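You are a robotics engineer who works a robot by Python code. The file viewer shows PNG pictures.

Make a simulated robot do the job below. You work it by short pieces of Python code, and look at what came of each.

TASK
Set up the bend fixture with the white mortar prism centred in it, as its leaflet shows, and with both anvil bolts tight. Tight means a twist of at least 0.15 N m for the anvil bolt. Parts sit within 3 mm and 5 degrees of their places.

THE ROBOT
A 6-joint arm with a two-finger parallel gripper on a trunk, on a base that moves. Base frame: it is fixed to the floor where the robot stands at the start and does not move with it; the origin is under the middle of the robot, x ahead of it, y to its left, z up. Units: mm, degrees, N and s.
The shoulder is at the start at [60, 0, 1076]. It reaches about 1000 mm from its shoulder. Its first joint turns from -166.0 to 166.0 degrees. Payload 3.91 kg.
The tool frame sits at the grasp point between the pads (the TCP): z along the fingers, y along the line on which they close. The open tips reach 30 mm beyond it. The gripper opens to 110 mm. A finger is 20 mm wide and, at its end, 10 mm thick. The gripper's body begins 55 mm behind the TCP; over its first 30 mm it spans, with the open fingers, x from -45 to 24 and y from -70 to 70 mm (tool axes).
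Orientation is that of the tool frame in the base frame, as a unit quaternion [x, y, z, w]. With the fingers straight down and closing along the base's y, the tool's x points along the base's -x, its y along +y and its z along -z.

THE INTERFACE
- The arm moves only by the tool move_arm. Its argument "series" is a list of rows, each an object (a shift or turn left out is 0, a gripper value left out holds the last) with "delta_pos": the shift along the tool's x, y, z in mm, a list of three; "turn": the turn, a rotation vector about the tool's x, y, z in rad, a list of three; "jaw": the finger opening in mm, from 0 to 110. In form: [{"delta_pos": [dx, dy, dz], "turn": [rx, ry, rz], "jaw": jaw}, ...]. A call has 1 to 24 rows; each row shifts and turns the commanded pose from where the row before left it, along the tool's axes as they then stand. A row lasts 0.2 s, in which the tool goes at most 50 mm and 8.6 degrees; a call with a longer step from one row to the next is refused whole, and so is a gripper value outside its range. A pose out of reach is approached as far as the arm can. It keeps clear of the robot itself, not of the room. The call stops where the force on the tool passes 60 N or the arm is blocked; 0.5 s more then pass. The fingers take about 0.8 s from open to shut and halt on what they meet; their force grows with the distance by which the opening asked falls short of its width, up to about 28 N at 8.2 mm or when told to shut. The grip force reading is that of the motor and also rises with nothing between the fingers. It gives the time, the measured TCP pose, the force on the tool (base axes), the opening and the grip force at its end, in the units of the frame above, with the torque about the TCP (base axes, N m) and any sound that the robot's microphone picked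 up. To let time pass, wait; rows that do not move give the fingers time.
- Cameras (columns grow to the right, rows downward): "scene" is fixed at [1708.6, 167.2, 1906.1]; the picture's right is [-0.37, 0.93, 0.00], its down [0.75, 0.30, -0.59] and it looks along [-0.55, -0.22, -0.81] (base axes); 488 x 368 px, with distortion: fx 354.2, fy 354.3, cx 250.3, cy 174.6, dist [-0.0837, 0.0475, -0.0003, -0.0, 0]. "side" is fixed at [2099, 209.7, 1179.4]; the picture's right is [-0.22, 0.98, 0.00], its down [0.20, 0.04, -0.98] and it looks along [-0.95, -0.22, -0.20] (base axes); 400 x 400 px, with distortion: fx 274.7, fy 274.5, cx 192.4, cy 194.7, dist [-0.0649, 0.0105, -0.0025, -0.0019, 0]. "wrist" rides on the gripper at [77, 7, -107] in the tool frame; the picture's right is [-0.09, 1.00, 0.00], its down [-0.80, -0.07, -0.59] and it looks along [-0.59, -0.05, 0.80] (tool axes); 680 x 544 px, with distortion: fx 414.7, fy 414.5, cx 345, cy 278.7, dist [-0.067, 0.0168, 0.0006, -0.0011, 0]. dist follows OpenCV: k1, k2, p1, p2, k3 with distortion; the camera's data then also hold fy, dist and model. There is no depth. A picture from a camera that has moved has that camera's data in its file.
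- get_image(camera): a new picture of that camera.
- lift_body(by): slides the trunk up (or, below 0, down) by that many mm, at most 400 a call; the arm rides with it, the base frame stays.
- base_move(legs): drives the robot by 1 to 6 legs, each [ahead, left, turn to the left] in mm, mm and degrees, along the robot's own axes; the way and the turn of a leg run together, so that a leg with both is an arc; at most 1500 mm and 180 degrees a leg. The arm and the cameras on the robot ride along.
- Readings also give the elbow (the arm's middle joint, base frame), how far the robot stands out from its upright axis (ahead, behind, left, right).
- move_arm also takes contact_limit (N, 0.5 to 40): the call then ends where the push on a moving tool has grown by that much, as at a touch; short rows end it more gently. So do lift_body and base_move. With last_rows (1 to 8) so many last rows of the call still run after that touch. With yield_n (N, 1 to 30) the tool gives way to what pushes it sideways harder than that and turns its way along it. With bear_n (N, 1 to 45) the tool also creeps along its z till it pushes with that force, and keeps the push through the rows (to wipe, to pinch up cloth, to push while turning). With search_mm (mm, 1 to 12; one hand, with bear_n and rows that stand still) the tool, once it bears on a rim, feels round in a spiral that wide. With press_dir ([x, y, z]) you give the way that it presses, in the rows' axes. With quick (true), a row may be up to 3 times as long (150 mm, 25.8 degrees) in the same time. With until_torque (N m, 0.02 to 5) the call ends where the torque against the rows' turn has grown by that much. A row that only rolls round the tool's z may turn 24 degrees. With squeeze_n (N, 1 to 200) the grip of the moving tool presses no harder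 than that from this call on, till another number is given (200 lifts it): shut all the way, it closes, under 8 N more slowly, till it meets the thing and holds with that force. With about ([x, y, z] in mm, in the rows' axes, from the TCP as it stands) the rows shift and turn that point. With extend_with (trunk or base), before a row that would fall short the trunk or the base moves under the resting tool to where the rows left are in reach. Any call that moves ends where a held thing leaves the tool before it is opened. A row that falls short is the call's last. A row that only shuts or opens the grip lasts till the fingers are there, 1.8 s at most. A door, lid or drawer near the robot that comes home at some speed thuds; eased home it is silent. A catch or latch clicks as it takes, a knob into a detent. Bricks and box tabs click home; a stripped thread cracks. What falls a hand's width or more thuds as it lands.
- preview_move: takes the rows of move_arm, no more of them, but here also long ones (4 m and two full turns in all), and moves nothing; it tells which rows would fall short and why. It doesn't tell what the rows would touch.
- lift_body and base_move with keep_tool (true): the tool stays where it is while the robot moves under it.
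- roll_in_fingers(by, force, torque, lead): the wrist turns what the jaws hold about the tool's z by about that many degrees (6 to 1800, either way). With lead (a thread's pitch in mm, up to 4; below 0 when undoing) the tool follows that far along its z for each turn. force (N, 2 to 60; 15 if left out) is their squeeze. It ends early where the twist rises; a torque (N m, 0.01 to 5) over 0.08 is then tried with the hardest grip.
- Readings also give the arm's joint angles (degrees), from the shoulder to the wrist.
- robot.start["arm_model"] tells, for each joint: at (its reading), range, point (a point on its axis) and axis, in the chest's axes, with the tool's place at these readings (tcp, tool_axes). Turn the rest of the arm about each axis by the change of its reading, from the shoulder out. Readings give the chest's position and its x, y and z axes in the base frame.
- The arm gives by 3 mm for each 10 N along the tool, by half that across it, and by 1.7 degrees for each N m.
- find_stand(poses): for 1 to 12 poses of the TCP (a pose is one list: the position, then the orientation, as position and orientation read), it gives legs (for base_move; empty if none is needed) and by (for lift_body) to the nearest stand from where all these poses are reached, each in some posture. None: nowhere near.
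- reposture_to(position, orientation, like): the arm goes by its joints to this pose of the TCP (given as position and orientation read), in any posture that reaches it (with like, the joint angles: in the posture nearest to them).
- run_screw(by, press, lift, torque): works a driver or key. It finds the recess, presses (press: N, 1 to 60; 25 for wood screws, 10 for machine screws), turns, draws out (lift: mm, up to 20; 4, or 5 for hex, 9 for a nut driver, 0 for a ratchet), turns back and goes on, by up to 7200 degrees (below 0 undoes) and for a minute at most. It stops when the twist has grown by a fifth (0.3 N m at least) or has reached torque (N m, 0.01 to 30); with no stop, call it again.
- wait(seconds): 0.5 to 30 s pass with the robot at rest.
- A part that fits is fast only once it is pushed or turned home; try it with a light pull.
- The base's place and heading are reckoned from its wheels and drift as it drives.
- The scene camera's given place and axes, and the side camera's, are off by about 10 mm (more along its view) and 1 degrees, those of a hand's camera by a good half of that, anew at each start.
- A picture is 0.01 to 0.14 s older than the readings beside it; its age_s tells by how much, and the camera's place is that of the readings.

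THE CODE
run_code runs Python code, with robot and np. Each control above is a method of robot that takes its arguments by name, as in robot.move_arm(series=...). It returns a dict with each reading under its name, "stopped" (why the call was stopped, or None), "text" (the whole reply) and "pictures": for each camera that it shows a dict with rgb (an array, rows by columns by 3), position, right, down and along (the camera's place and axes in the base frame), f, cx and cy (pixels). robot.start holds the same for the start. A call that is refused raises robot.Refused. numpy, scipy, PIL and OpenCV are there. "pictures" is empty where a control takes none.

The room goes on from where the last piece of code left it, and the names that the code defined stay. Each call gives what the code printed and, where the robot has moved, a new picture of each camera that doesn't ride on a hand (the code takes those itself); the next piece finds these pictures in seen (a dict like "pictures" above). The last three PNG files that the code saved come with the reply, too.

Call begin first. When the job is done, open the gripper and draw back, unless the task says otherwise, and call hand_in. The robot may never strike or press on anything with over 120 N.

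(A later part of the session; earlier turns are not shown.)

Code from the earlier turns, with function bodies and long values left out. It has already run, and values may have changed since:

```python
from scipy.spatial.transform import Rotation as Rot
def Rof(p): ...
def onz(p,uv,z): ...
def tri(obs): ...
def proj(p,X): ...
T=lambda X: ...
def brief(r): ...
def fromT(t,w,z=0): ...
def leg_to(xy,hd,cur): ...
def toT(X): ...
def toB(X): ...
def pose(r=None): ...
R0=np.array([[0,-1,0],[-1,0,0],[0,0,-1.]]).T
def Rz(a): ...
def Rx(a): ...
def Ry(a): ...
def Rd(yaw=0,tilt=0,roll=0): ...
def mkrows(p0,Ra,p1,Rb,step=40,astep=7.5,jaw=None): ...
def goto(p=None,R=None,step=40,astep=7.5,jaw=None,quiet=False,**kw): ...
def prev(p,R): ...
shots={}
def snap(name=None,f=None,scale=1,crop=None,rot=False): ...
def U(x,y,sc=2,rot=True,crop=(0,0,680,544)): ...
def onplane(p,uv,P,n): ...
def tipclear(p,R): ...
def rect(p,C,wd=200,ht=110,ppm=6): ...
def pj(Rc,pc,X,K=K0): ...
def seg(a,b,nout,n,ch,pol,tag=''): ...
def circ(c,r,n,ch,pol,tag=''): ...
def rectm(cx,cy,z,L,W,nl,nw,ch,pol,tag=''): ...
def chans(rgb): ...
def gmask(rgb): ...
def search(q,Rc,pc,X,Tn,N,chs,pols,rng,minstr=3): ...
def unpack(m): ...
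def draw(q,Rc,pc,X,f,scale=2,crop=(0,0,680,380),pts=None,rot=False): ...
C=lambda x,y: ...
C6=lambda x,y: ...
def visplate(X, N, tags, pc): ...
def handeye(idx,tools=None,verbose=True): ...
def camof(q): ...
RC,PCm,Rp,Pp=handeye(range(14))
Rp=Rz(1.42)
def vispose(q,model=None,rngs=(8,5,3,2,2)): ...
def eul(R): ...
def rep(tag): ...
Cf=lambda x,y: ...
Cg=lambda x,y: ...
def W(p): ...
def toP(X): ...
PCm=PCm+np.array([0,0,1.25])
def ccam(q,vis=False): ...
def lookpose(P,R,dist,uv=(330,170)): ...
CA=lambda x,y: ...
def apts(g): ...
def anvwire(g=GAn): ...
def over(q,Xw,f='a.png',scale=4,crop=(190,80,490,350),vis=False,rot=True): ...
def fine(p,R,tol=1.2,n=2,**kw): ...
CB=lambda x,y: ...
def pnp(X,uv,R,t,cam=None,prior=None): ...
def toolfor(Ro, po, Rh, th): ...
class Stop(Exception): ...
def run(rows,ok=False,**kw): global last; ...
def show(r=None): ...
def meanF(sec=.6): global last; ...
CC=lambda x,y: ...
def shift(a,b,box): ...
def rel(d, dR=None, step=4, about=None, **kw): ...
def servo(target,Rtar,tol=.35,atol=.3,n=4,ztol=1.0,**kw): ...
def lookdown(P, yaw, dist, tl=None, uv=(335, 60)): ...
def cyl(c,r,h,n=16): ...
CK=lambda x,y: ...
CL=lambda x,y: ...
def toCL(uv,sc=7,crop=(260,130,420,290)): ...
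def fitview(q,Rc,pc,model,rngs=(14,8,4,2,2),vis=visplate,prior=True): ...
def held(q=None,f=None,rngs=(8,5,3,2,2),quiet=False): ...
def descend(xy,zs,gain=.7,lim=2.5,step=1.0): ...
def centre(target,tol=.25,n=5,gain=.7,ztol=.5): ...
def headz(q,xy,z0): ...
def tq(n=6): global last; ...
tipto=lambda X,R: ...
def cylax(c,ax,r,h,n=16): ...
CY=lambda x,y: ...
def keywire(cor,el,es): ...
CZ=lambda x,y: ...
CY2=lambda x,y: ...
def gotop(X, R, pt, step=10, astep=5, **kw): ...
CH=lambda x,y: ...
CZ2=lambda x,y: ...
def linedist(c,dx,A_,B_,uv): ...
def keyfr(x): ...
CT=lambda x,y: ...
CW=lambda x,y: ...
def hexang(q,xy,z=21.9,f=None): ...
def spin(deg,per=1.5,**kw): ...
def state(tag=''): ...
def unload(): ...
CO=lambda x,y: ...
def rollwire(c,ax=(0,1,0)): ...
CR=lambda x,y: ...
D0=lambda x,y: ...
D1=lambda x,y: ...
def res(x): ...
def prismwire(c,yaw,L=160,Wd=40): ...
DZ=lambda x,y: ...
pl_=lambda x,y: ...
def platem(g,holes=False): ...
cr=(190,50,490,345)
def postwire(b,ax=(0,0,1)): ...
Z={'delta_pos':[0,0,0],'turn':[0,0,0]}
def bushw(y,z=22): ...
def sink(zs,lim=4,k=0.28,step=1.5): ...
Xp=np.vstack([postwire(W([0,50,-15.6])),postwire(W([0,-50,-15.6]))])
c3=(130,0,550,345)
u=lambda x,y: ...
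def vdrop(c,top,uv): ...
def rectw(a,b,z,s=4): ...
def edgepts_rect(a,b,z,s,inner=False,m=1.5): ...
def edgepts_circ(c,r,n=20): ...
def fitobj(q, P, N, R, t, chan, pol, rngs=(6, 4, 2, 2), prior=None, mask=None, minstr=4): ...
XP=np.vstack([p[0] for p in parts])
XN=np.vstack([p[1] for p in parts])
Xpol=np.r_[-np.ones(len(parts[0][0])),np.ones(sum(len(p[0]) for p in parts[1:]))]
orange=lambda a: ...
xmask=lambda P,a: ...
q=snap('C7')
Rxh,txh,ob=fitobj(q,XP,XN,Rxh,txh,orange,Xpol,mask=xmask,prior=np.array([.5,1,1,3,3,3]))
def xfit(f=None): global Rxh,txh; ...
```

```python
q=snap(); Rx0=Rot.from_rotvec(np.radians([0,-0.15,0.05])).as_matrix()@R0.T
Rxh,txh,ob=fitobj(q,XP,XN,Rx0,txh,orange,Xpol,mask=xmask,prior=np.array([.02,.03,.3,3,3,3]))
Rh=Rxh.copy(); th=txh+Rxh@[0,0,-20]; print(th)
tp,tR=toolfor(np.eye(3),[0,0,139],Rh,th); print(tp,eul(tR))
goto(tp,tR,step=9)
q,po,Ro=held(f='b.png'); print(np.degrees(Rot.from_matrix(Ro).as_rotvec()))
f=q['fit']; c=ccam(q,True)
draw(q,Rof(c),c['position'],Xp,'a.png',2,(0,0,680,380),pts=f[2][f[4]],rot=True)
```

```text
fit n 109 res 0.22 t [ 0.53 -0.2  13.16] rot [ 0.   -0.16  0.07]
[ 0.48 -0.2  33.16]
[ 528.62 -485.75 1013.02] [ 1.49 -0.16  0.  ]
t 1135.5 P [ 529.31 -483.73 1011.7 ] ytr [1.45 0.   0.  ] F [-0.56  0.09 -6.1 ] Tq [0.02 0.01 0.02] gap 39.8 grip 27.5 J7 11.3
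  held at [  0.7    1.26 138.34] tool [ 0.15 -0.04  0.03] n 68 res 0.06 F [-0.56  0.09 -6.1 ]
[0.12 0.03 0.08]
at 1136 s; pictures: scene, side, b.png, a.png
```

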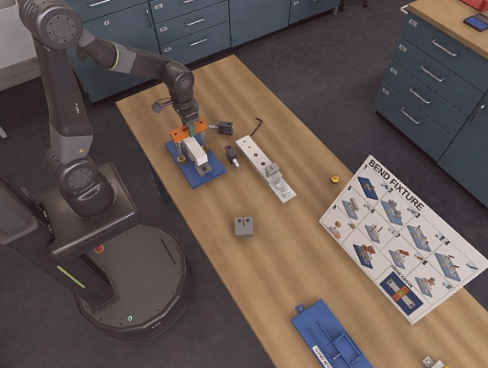

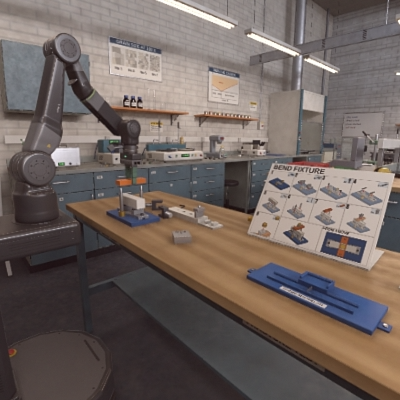

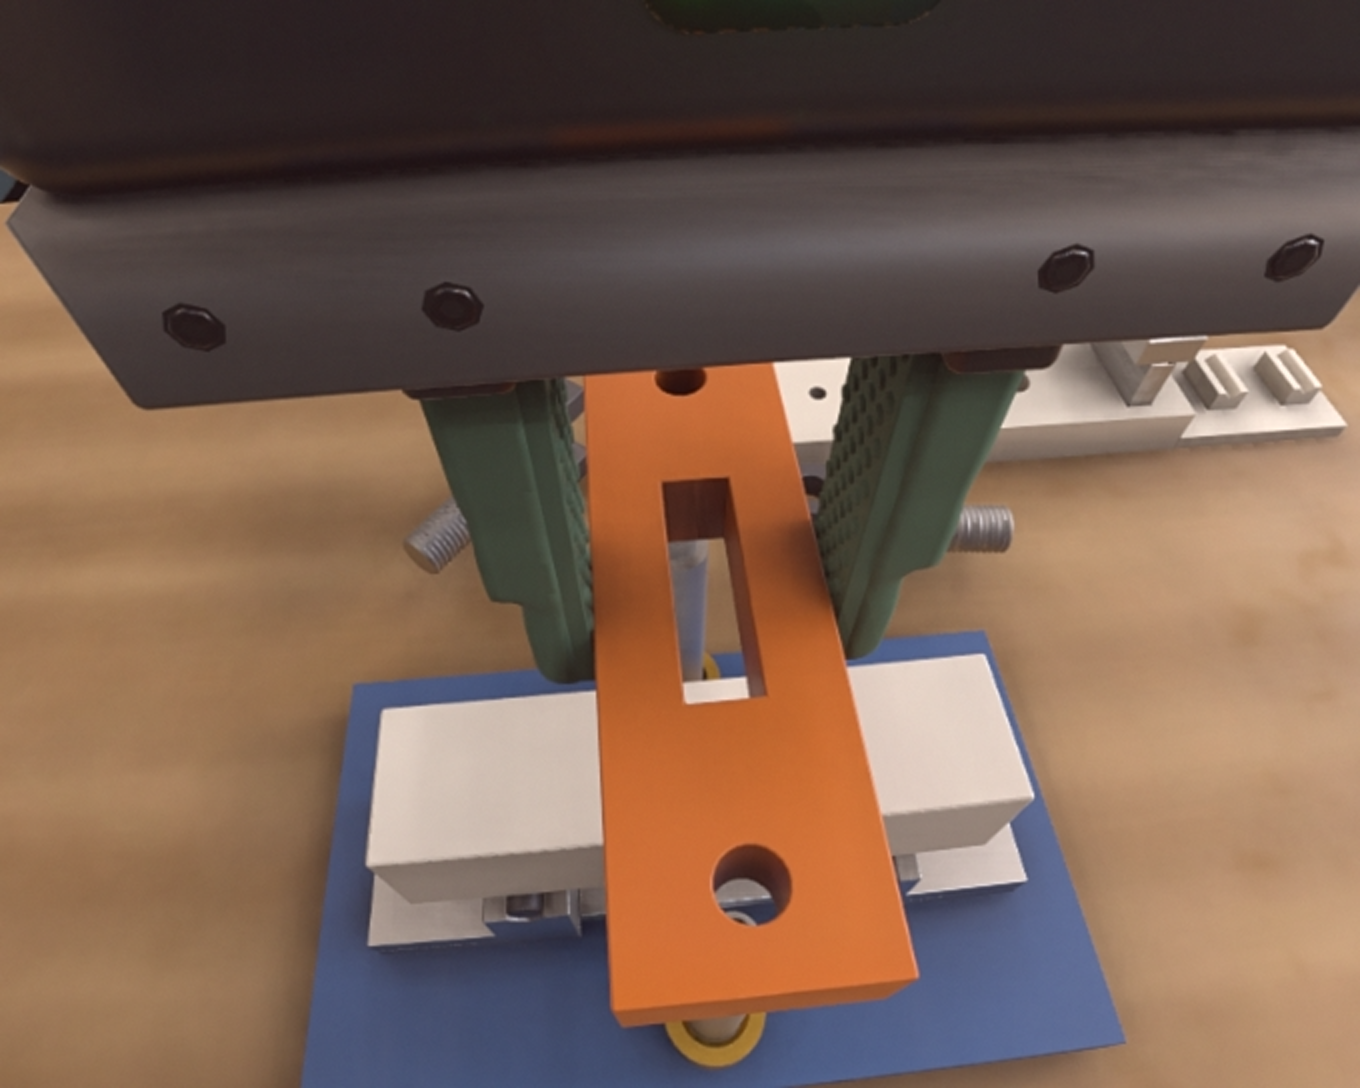

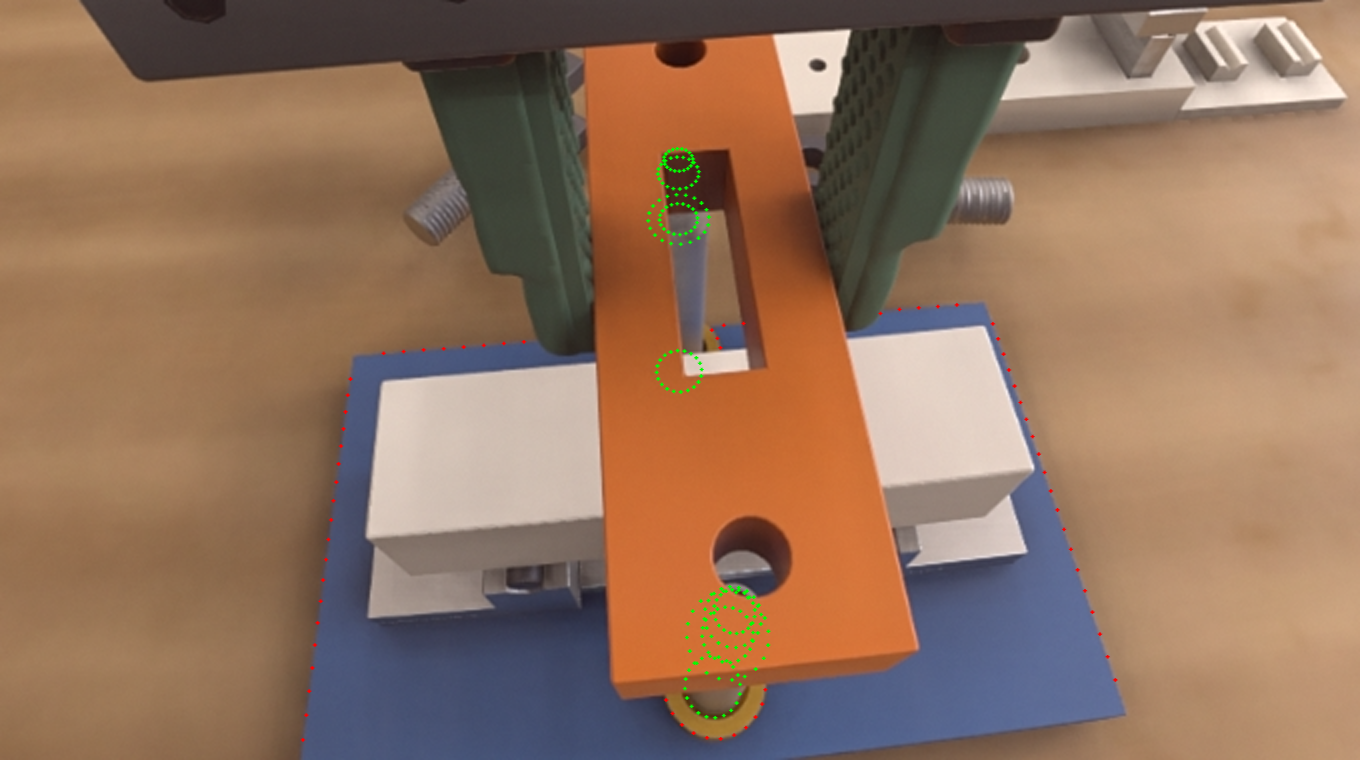

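```python
q,po,Ro=descend((0,0.1),[132,127.5],lim=3,step=1.5)
q,po,Ro=centre([0,0.1,127],tol=.35,ztol=1.2)
print(np.degrees(Rot.from_matrix(Ro).as_rotvec()))
over(q,Xp,'a.png',4,(180,0,440,200),vis=True)
q,po,Ro=sink([122,118,114],lim=4,k=.2,step=1)
over(q,Xp,'b.png',4,(180,0,440,200),vis=True); show()
```

```text
held at [  0.72   1.25 138.34] tool [ 0.14 -0.03  0.04] n 68 res 0.06 F [-0.56  0.09 -6.1 ]
  held at [  0.62  -0.31 131.66] tool [ 0.13 -0.04  0.01] n 66 res 0.09 F [ 0.63  0.33 -7.  ]
F [-0.   -0.05 -6.62]
  held at [  0.73  -0.16 128.34] tool [ 0.1   0.   -0.02] n 66 res 0.11 F [-0.37  0.35 -7.1 ]
  held at [  0.73  -0.17 128.37] tool [ 0.1   0.01 -0.02] n 66 res 0.10 F [-0.37  0.35 -7.1 ]
  held at [ -0.06   0.05 127.65] tool [ 0.1   0.02 -0.02] n 67 res 0.09 F [ 0.17  0.62 -6.5 ]
[ 0.18 -0.02  0.03]
at [ -0.29   0.11 127.35] tool [ 0.13  0.02 -0.  ] F [-0.03 -0.18 -6.7 ] -> d [-0.   -0.   -5.35]
at [  0.17   0.4  121.58] tool [ 0.15 -0.03  0.06] F [-0.11 -0.28 -6.31] -> d [-0.   -0.   -3.58]
at [ -0.44   0.03 118.13] tool [ 0.12 -0.02  0.01] F [-0.11  0.04 -6.99] -> d [-0.    0.   -4.13]
  held at [ -0.56   0.62 114.22] tool [ 0.14 -0.01  0.01] n 54 res 0.06 F [-0.8   1.27 -6.4 ]
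F [ 0.04  0.03 -6.52]
t 1145.5 P [ 527.89 -485.87  988.1 ] ytr [1.59 0.   0.  ] F [-0.8   1.27 -6.4 ] Tq [0.01 0.01 0.  ] gap 39.8 grip 27.0 J7 11.5
   >> ['mean force: [0.0, 0.05, -6.52]']
at 1146 s; pictures: scene, side, a.png, b.png
```

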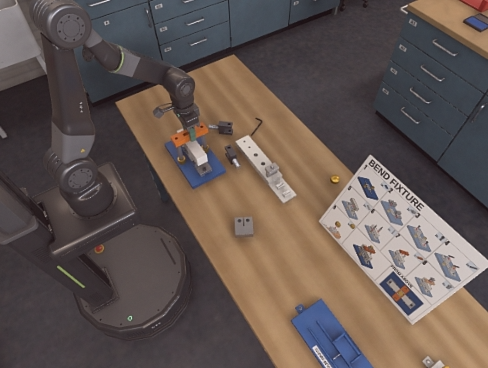

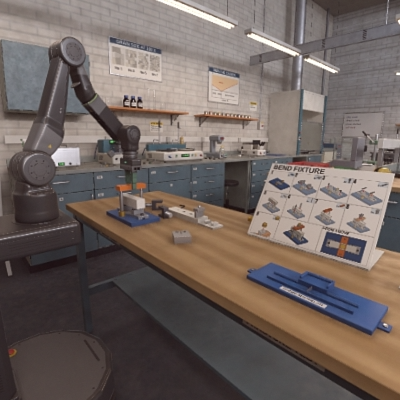

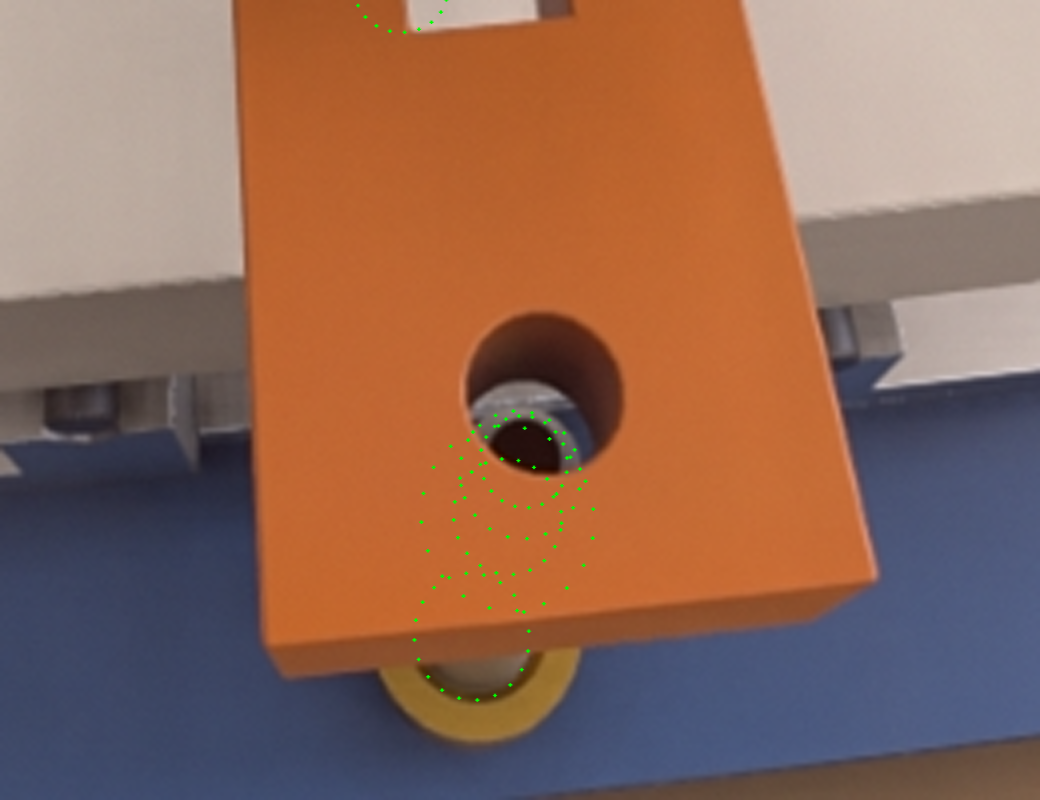

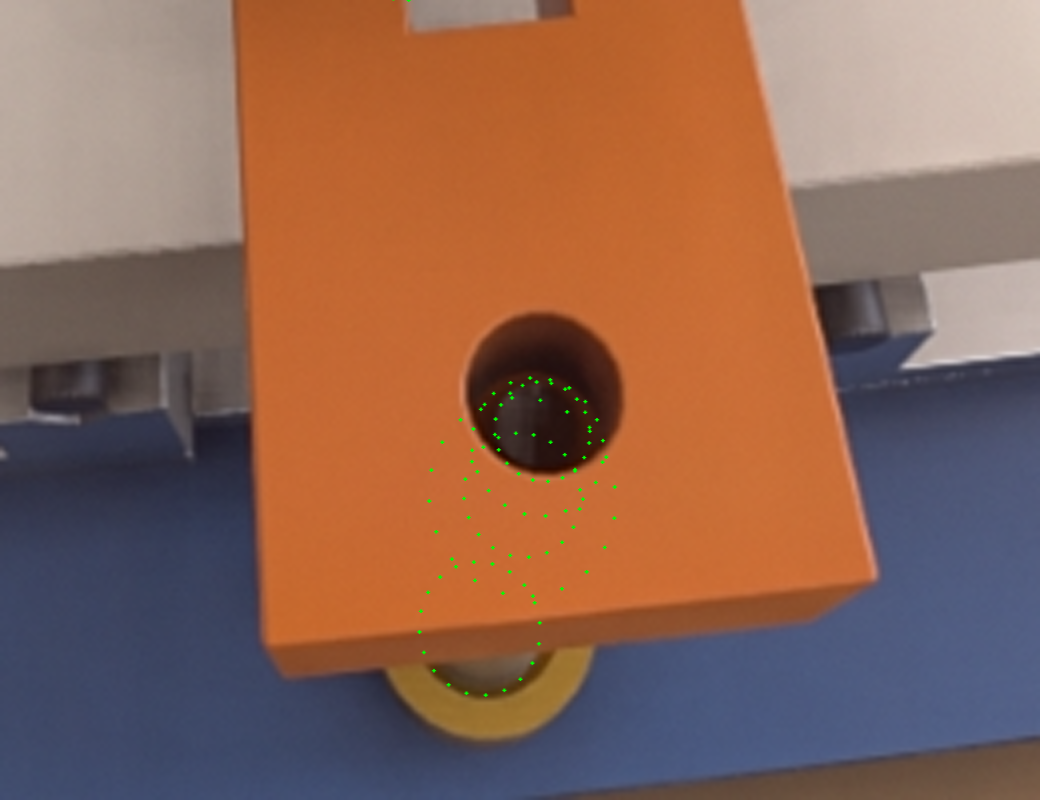

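```python
q,po,Ro=descend((0,0.1),[109,104,101,97],lim=5,step=1)
over(q,Xp,'b.png',3,(150,0,530,380),vis=True); show()
```

```text
held at [ -0.56   0.61 114.22] tool [0.13 0.   0.01] n 54 res 0.06 F [-0.8   1.27 -6.4 ]
  held at [ -0.03  -0.17 109.5 ] tool [ 0.12 -0.05  0.02] n 54 res 0.05 F [ 0.7  -0.11 -7.3 ]
  held at [ -0.34  -0.87 103.33] tool [ 0.19 -0.02 -0.11] n 57 res 0.12 F [-0.82  0.27 -6.7 ]
  held at [  0.25   0.06 100.69] tool [ 0.15  0.   -0.02] n 56 res 0.09 F [-0.08 -0.06 -7.3 ]
touch: stopped in row 3: the force on the tool changed by as much a
F [ 0.01  0.46 -5.05]
  held at [ 0.56 -0.21 99.32] tool [0.02 0.02 0.05] n 58 res 0.12 F [ 0.2 -0.1 -4.2]
t 1151.1 P [ 529.12 -485.35  972.9 ] ytr [1.59 0.   0.  ] F [ 0.2 -0.1 -4.2] Tq [-0.06  0.    0.01] gap 39.8 grip 28.2 J7 11.3
   >> ['mean force: [-0.37, 0.28, -5.05]']
at 1151 s; pictures: scene, side, b.png
```

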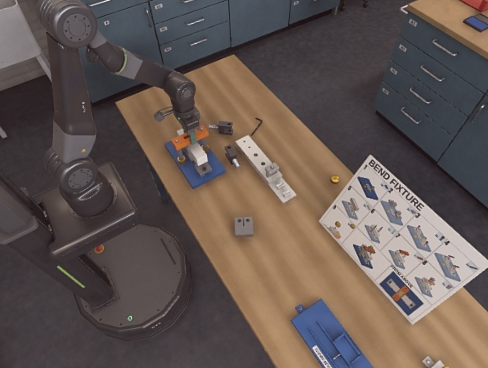

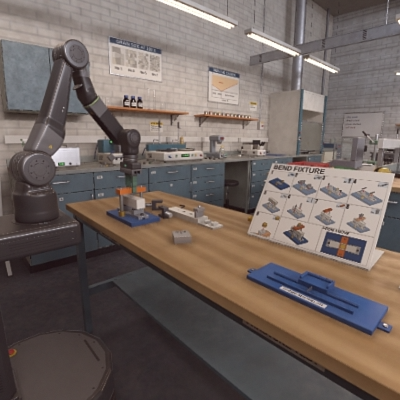

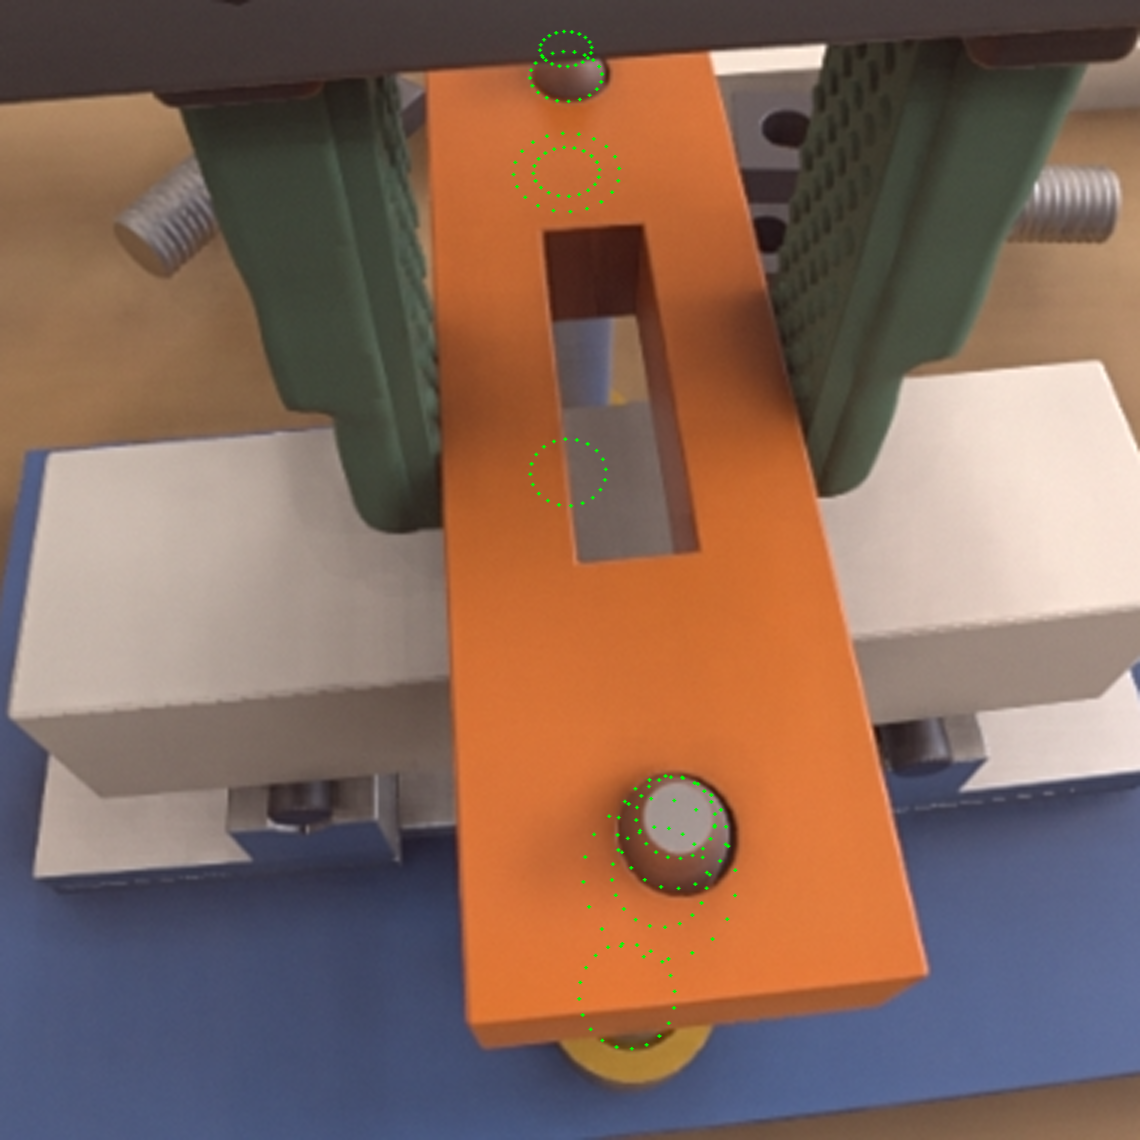

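```python
rel([0,0,-1.3],step=.7); print(meanF())
run([dict(Z,jaw=45)]); run([dict(Z,jaw=62)]); show()
rel([0,0,40],step=6,contact_limit=4)
def xplate(q):
    vp,vR=vispose(q); nohole=lambda P,a:~((np.abs(P[:,0])<8)&(np.abs(np.abs(P[:,1])-50)<8))
    R,t,ob=fitobj(q,XP,XN,vR.T@Rp,vR.T@(W([0,0,119.5])-vp),orange,Xpol,mask=nohole,prior=np.array([.1,.1,1,3,3,3]))
    po=toP(vp+vR@t); Ro=Rp.T@vR@R; print('crosshead top centre',po,np.degrees(Rot.from_matrix(Ro).as_rotvec())); return po,Ro,R,t,ob
q=snap('C8'); xo,xR,R,t,ob=xplate(q); draw(q,RC,PCm,XP@R.T+t,'a.png',3,c3,pts=ob,rot=True)
rel([0,0,40],step=20)
NP=np.array([751.7,-281.5,880])
goto([740,-300,1040],Rd(1.4,0),jaw=80)
R=Rd(-60,25); p=lookpose(NP,R,185,(330,190)); print(p); prev(p,R); goto(p+[0,0,30],R); goto(p,R,step=10,contact_limit=4)
q=snap('N0','b.png',4,cr,rot=True)
```

```text
[-0.37  0.29 -4.94]
t 1153.8 P [ 530.19 -485.81  972.1 ] ytr [ 1.59 -0.14  0.08] F [-0.07 -0.42 -0.2 ] Tq [0.02 0.02 0.02] gap 61.9 grip 0.1 J7 11.3
   >> ['mean force: [-0.06, -0.19, -0.06]']
  fit n 161 res 0.12 t [-0.51  0.66 52.17] rot [ 0.03 -0.16  0.12]
crosshead top centre [  0.54   0.25 119.44] [0.07 0.03 0.01]
t 1159.6 P [ 741.74 -298.31 1041.6 ] ytr [ 1.08  0.25 -0.04] F [ 0.3   0.09 -0.1 ] Tq [ 0.    0.01 -0.04] gap 79.9 grip 0.0 J7 -13.2
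[ 730.8  -294.48  936.8 ]
every row is in reach
t 1162.4 P [ 731.53 -295.45  966.7 ] ytr [-59.75  25.2   -0.07] F [1.32 1.08 0.6 ] Tq [-0.04 -0.01  0.  ] gap 79.9 grip 0.1 J7 79.9
t 1164.0 P [ 729.95 -294.98  937.1 ] ytr [-60.16  25.1   -0.07] F [ 0.62 -0.17 -0.1 ] Tq [0.04 0.02 0.  ] gap 79.9 grip 0.0 J7 84.0
at 1164 s; pictures: scene, side, a.png, b.png
```

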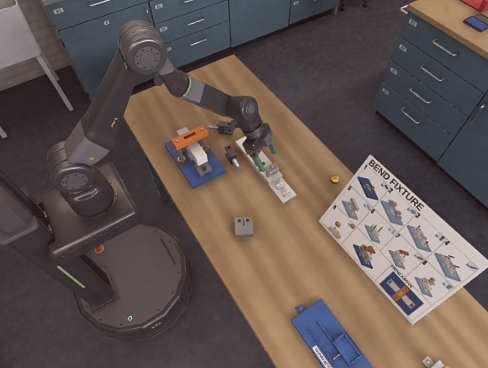

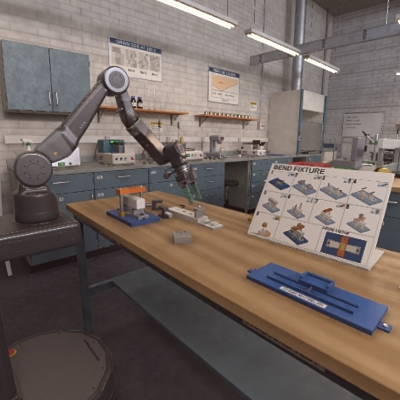

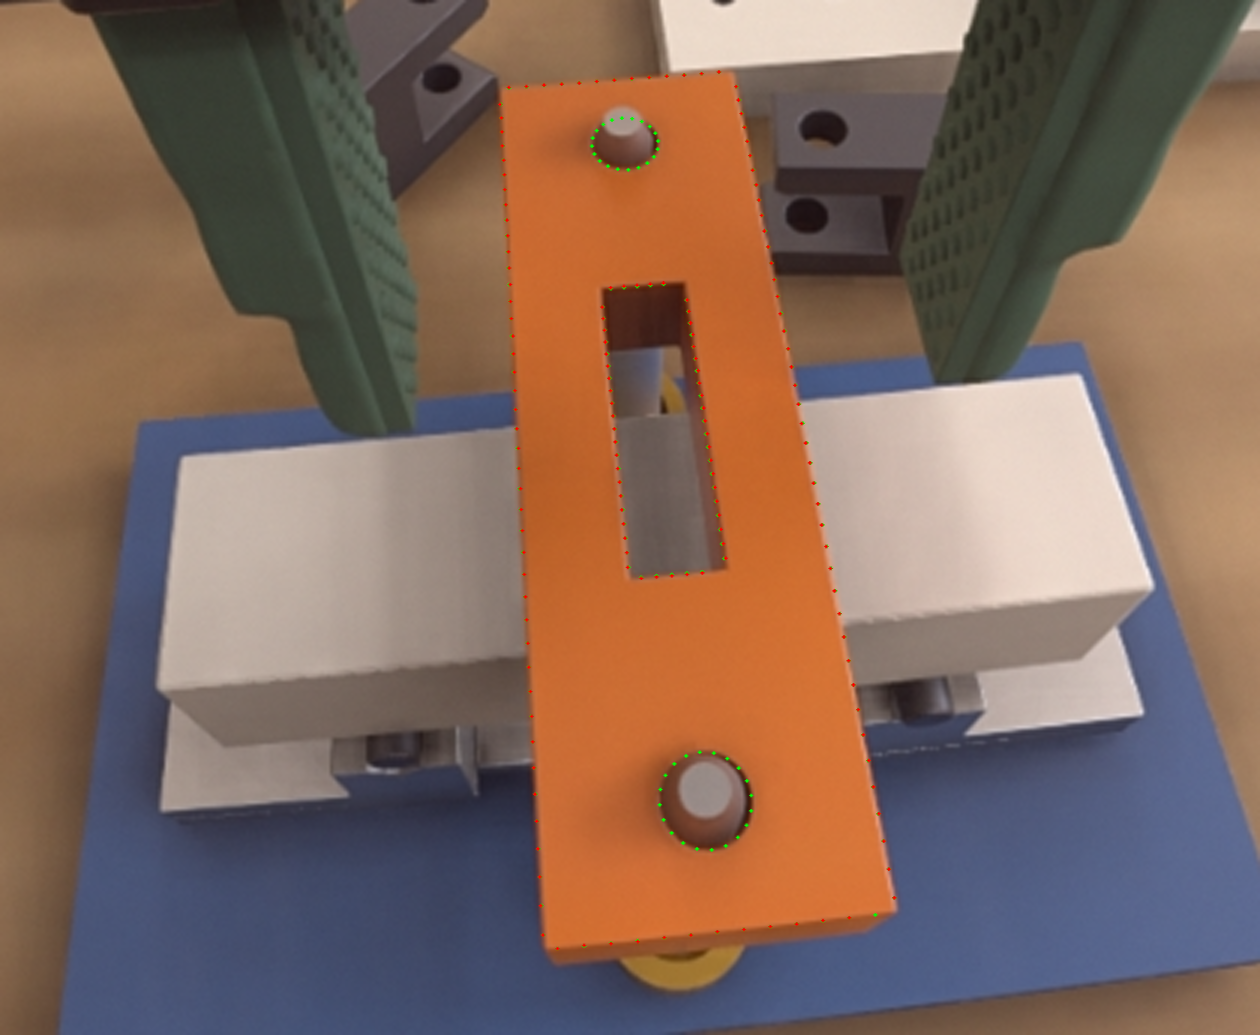

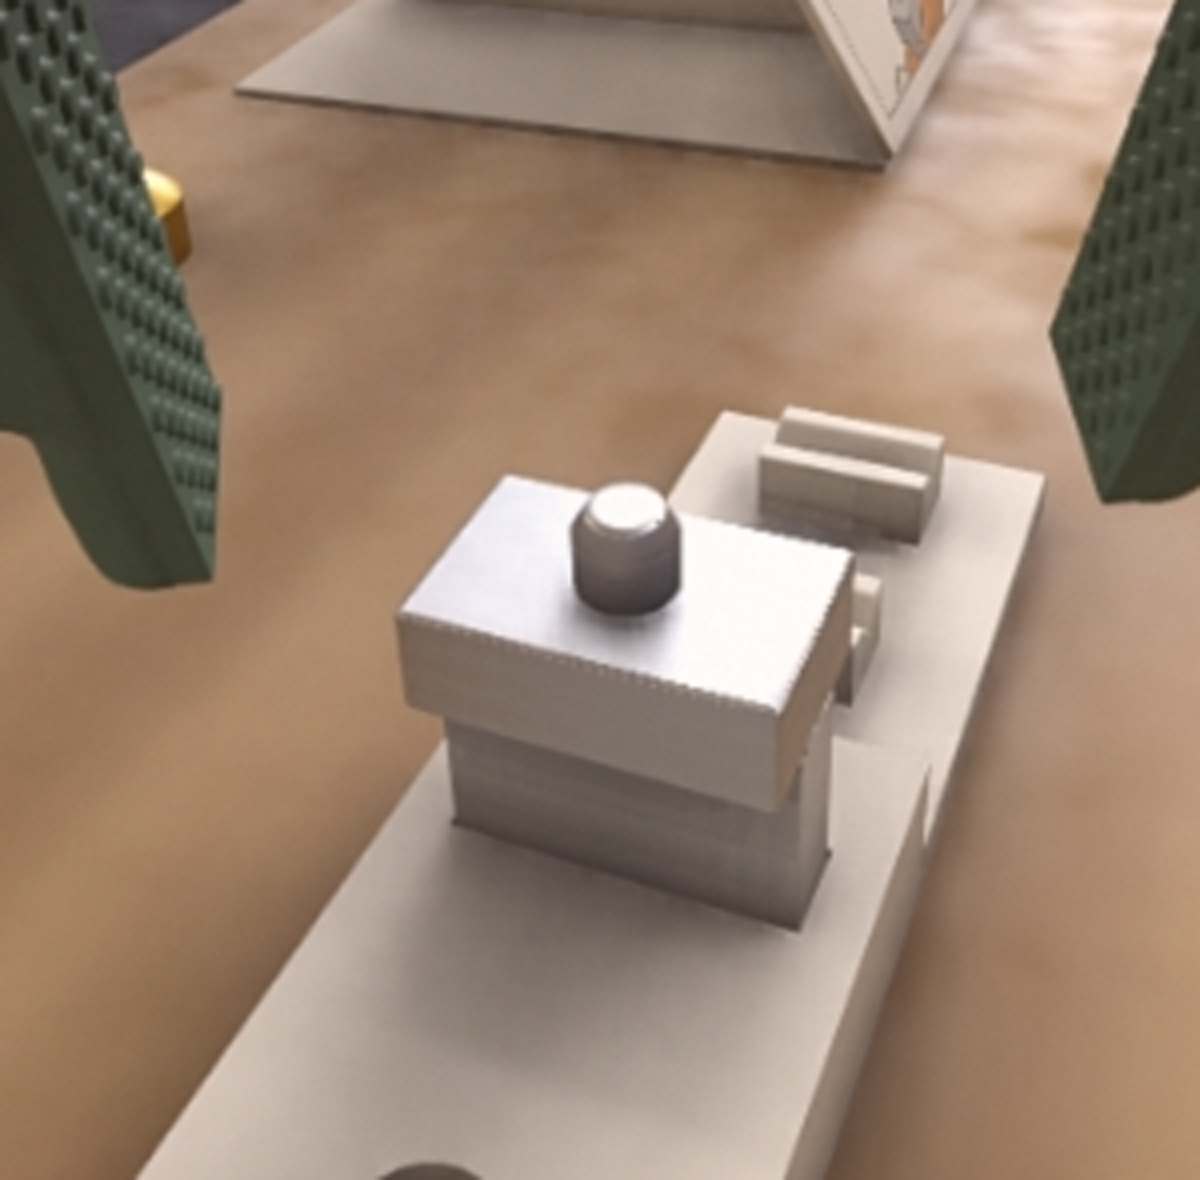

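```python
goto([745,-288,965],Rd(-30,10)); goto([751.7,-281.5,945],Rd(1.4,0),jaw=56,step=10)
q=snap('N1','a.png',4,cr,rot=True)
```

```text
t 1165.5 P [ 744.84 -286.56  966.4 ] ytr [-29.62  10.15   0.12] F [ 0.84 -0.13  1.3 ] Tq [-0.   -0.05  0.  ] gap 79.9 grip 0.2 J7 20.6
t 1167.6 P [ 751.74 -280.58  944.2 ] ytr [ 1.23 -0.46  0.34] F [-0.32 -0.23  0.3 ] Tq [ 0.01 -0.05 -0.01] gap 55.6 grip 0.0 J7 -14.0
at 1168 s; pictures: scene, side, a.png
```

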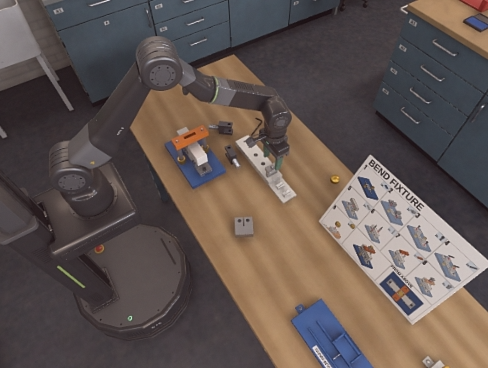

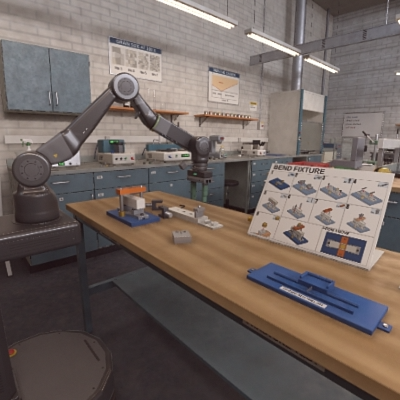

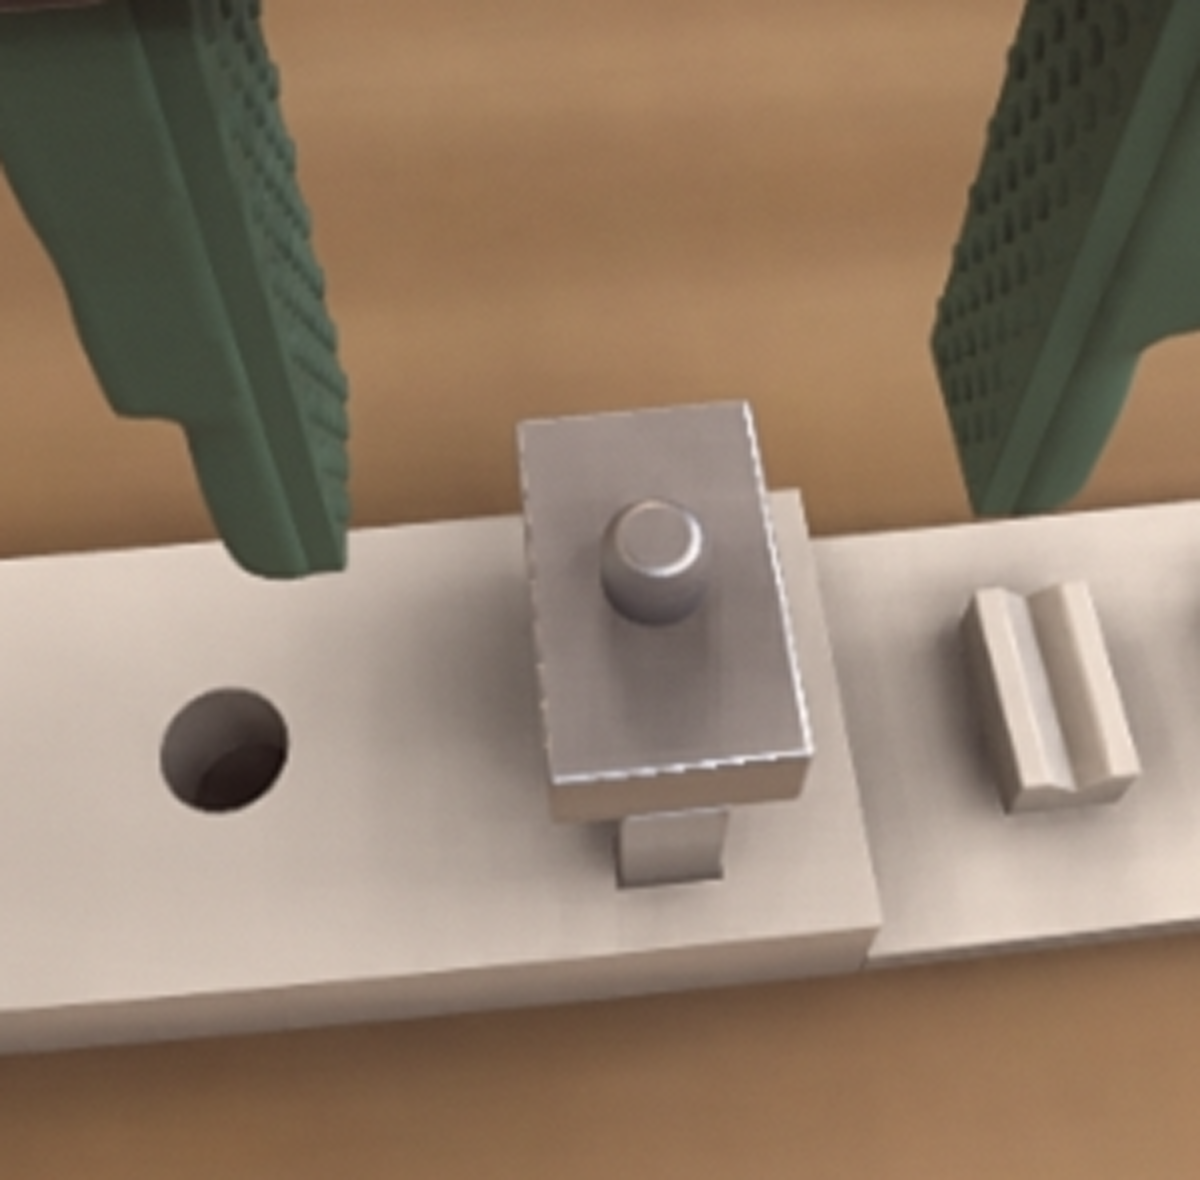

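```python
u=lambda x,y:U(x,y,4,True,cr)
ca,cb=ccam(shots['N1']),ccam(shots['N0'])
names=['far-left','far-right','near-right','near-left','pin top','nl bottom','slot nl','slot nr']
A=[(516,423),(749,401),(813,752),(553,783),(658,536),(556,824),(616,889),(724,879)]
B=[(396,613),(506,475),(854,550),(779,711),(627,506),(775,811),(798,932),(833,854)]
NPts=[]
for n,a,b in zip(names,A,B):
    x,e=tri([(ca,u(*a)),(cb,u(*b))]); NPts.append(x); print(n,x,np.round(e,2))
NPts=np.array(NPts); nc=NPts[:4].mean(0); d=NPts[[0,1]].mean(0)-NPts[[2,3]].mean(0); nyw=np.degrees(np.arctan2(-d[0],d[1])); print(nc,nyw)
print((NPts-nc)@Rz(nyw))
print((onz(cb,u(452,823),NPts[6][2])-nc)@Rz(nyw))
```

```text
far-left [ 737.92 -259.42  883.75] [0.66 0.66]
far-right [ 765.52 -258.38  883.24] [0.71 0.71]
near-right [ 766.52 -301.42  883.68] [0.8 0.8]
near-left [ 739.5  -302.34  883.69] [0.56 0.56]
pin top [ 752.27 -280.54  894.  ] [0.77 0.77]
nl bottom [ 739.43 -302.19  869.79] [0.49 0.49]
slot nl [ 746.03 -302.86  844.18] [0.57 0.57]
slot nr [ 759.42 -302.55  843.04] [0.75 0.75]
[ 752.36 -280.39  883.59] 1.7243439369499574
[[-13.81  21.39   0.16]
 [ 13.81  21.6   -0.35]
 [ 13.52 -21.45   0.09]
 [-13.52 -21.55   0.1 ]
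 [ -0.1   -0.15  10.42]
 [-13.59 -21.4  -13.8 ]
 [ -7.01 -22.27 -39.41]
 [  6.39 -22.36 -40.55]]
[ -6.85  21.43 -39.41]
at 1168 s; pictures: none, as the robot has not moved
```

```python
NW=np.vstack([rectw(14,22,0,4),[[x,-22,-14] for x in np.arange(-14,15,4)],cyl((0,0,0),6,[0],16),cyl((0,0,0),4,[10],12),[[x,-22,-z] for x in(-6,6) for z in np.arange(15,62,4)]])
goto([752.3,-280.6,915],Rd(1.6,0),jaw=44,step=6,contact_limit=4)
goto([752.3,-280.6,899],Rd(1.6,0),step=3,contact_limit=4)
q=snap('N2'); over(q,NW@Rz(nyw).T+nc,'a.png',4,cr); print(meanF())
```

```text
t 1169.3 P [ 752.51 -282.49  914.1 ] ytr [ 1.81  0.1  -0.33] F [ 0.32 -0.27 -0.5 ] Tq [-0.02  0.02  0.01] gap 43.7 grip 0.0 J7 -14.3
t 1170.8 P [ 752.65 -281.65  900.5 ] ytr [ 1.23  0.1  -0.33] F [ 0.59 -0.31 -0.9 ] Tq [-0.01 -0.02  0.03] gap 43.7 grip 0.2 J7 -13.8
[-0.18 -0.09 -0.25]
at 1171 s; pictures: scene, side, a.png
```

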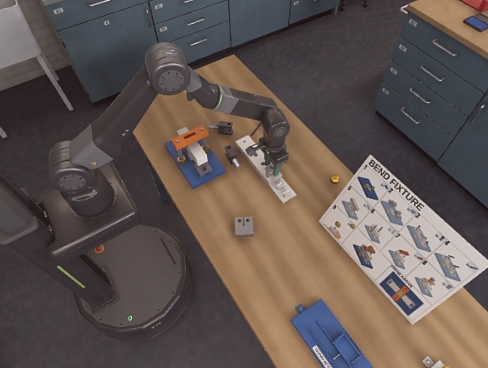

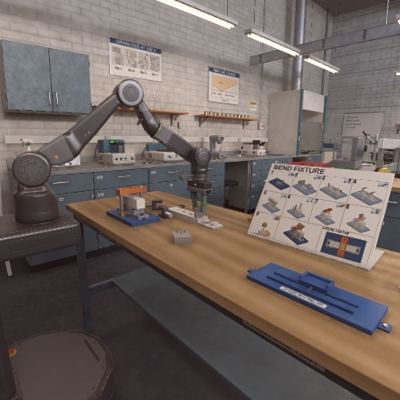

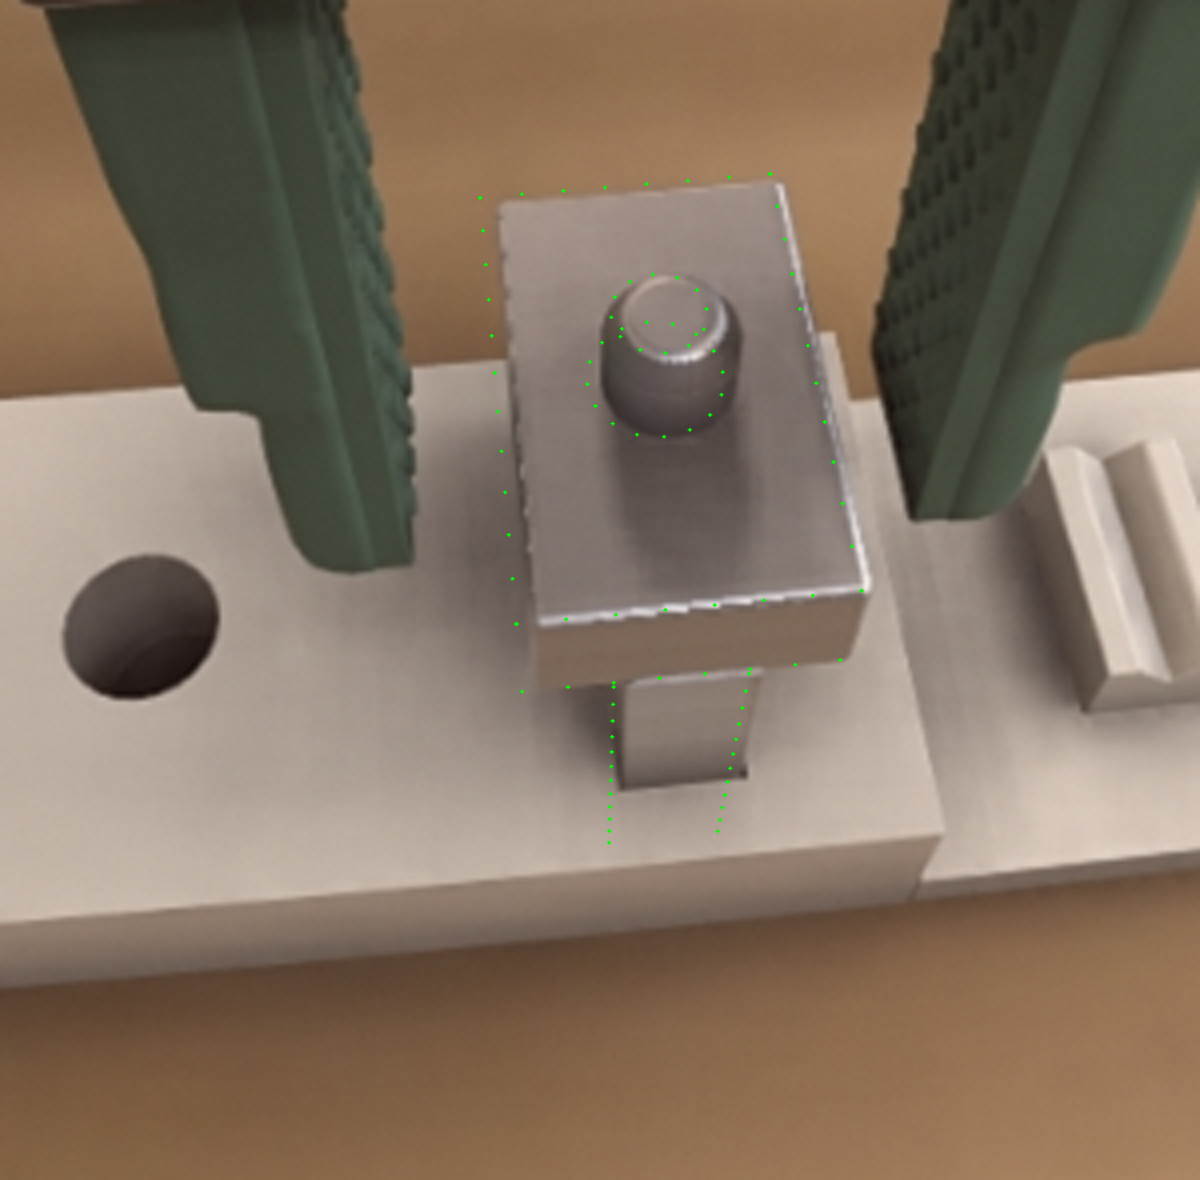

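```python
NM=np.array([[-14,22,0],[14,22,0],[14,-22,0],[-14,-22,0],[-14,-22,-14],[14,-22,-14],[0,0,10]],float)
uv=[u(*p) for p in [(499,202),(783,182),(872,592),(538,626),(538,689),(849,660),(674,318)]]
tp,tR=q['tool']; Rn0=tR.T@Rz(nyw); tn0=tR.T@(nc-tp); print(tn0)
Rn,tn=pnp(NM,uv,Rn0,tn0,prior=np.array([300,300,30,0,0,0]))
print(np.degrees(Rot.from_matrix(Rn@R0).as_rotvec()))
draw(q,RC,PCm,NW@Rn.T+tn,'a.png',4,cr,rot=True)
```

```text
[-1.24  0.35 16.91]
pnp rot [-0.12 -0.18  0.23] t [-1.55 -1.78 19.45] rms px 0.3473635088974673
[-0.45 -0.08 -0.27]
at 1171 s; pictures: a.png
```

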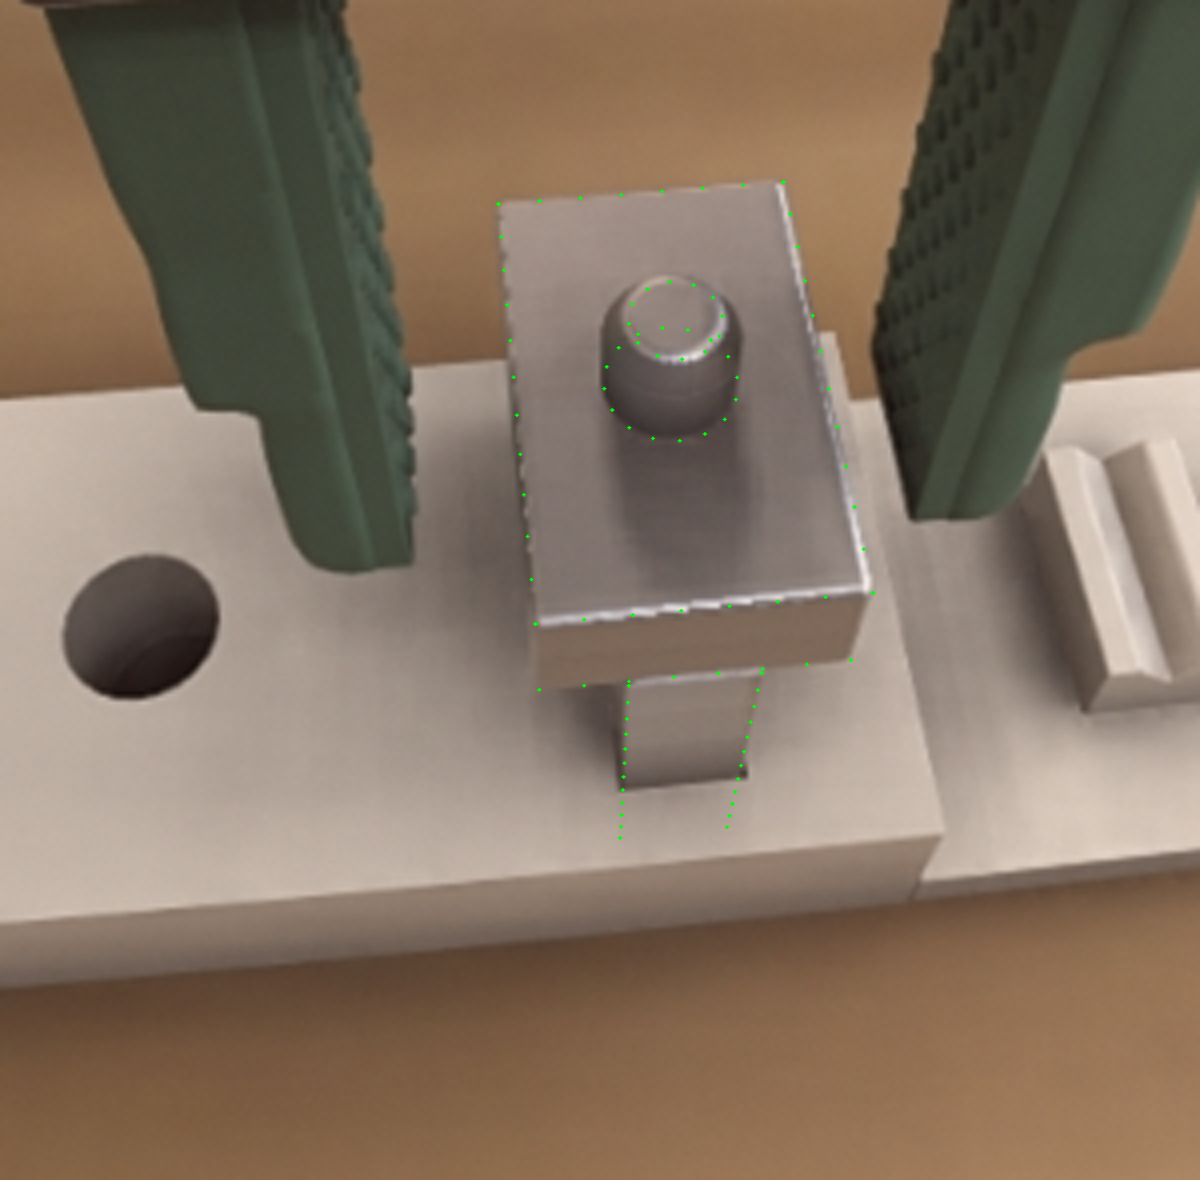

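```python
tp,tR=pose(); rel(Rp.T@tR@np.array([-0.8,-1.5,3.5]),Rz(0.25),step=1.5,contact_limit=4); show()
q=snap('N3','a.png',4,cr,rot=True)
r=run([dict(Z,jaw=33)])
r=run([dict(Z,jaw=0)],squeeze_n=7); show(); print(meanF())
q=snap('N4','b.png',4,cr,rot=True)
```

```text
t 1172.5 P [ 754.15 -280.32  896.8 ] ytr [1.59 0.22 0.07] F [0.38 0.15 0.7 ] Tq [-0.02 -0.04  0.  ] gap 43.7 grip 0.1 J7 -14.6
t 1174.4 P [ 754.25 -280.12  896.6 ] ytr [ 1.56 -0.07  0.22] F [ 0.01 -0.36  1.4 ] Tq [ 0.02 -0.01  0.02] gap 28.0 grip 8.2 J7 -14.7
   >> ['mean force: [0.13, -0.21, 0.21]']
[ 0.1   0.32 -0.08]
at 1175 s; pictures: scene, side, a.png, b.png
```

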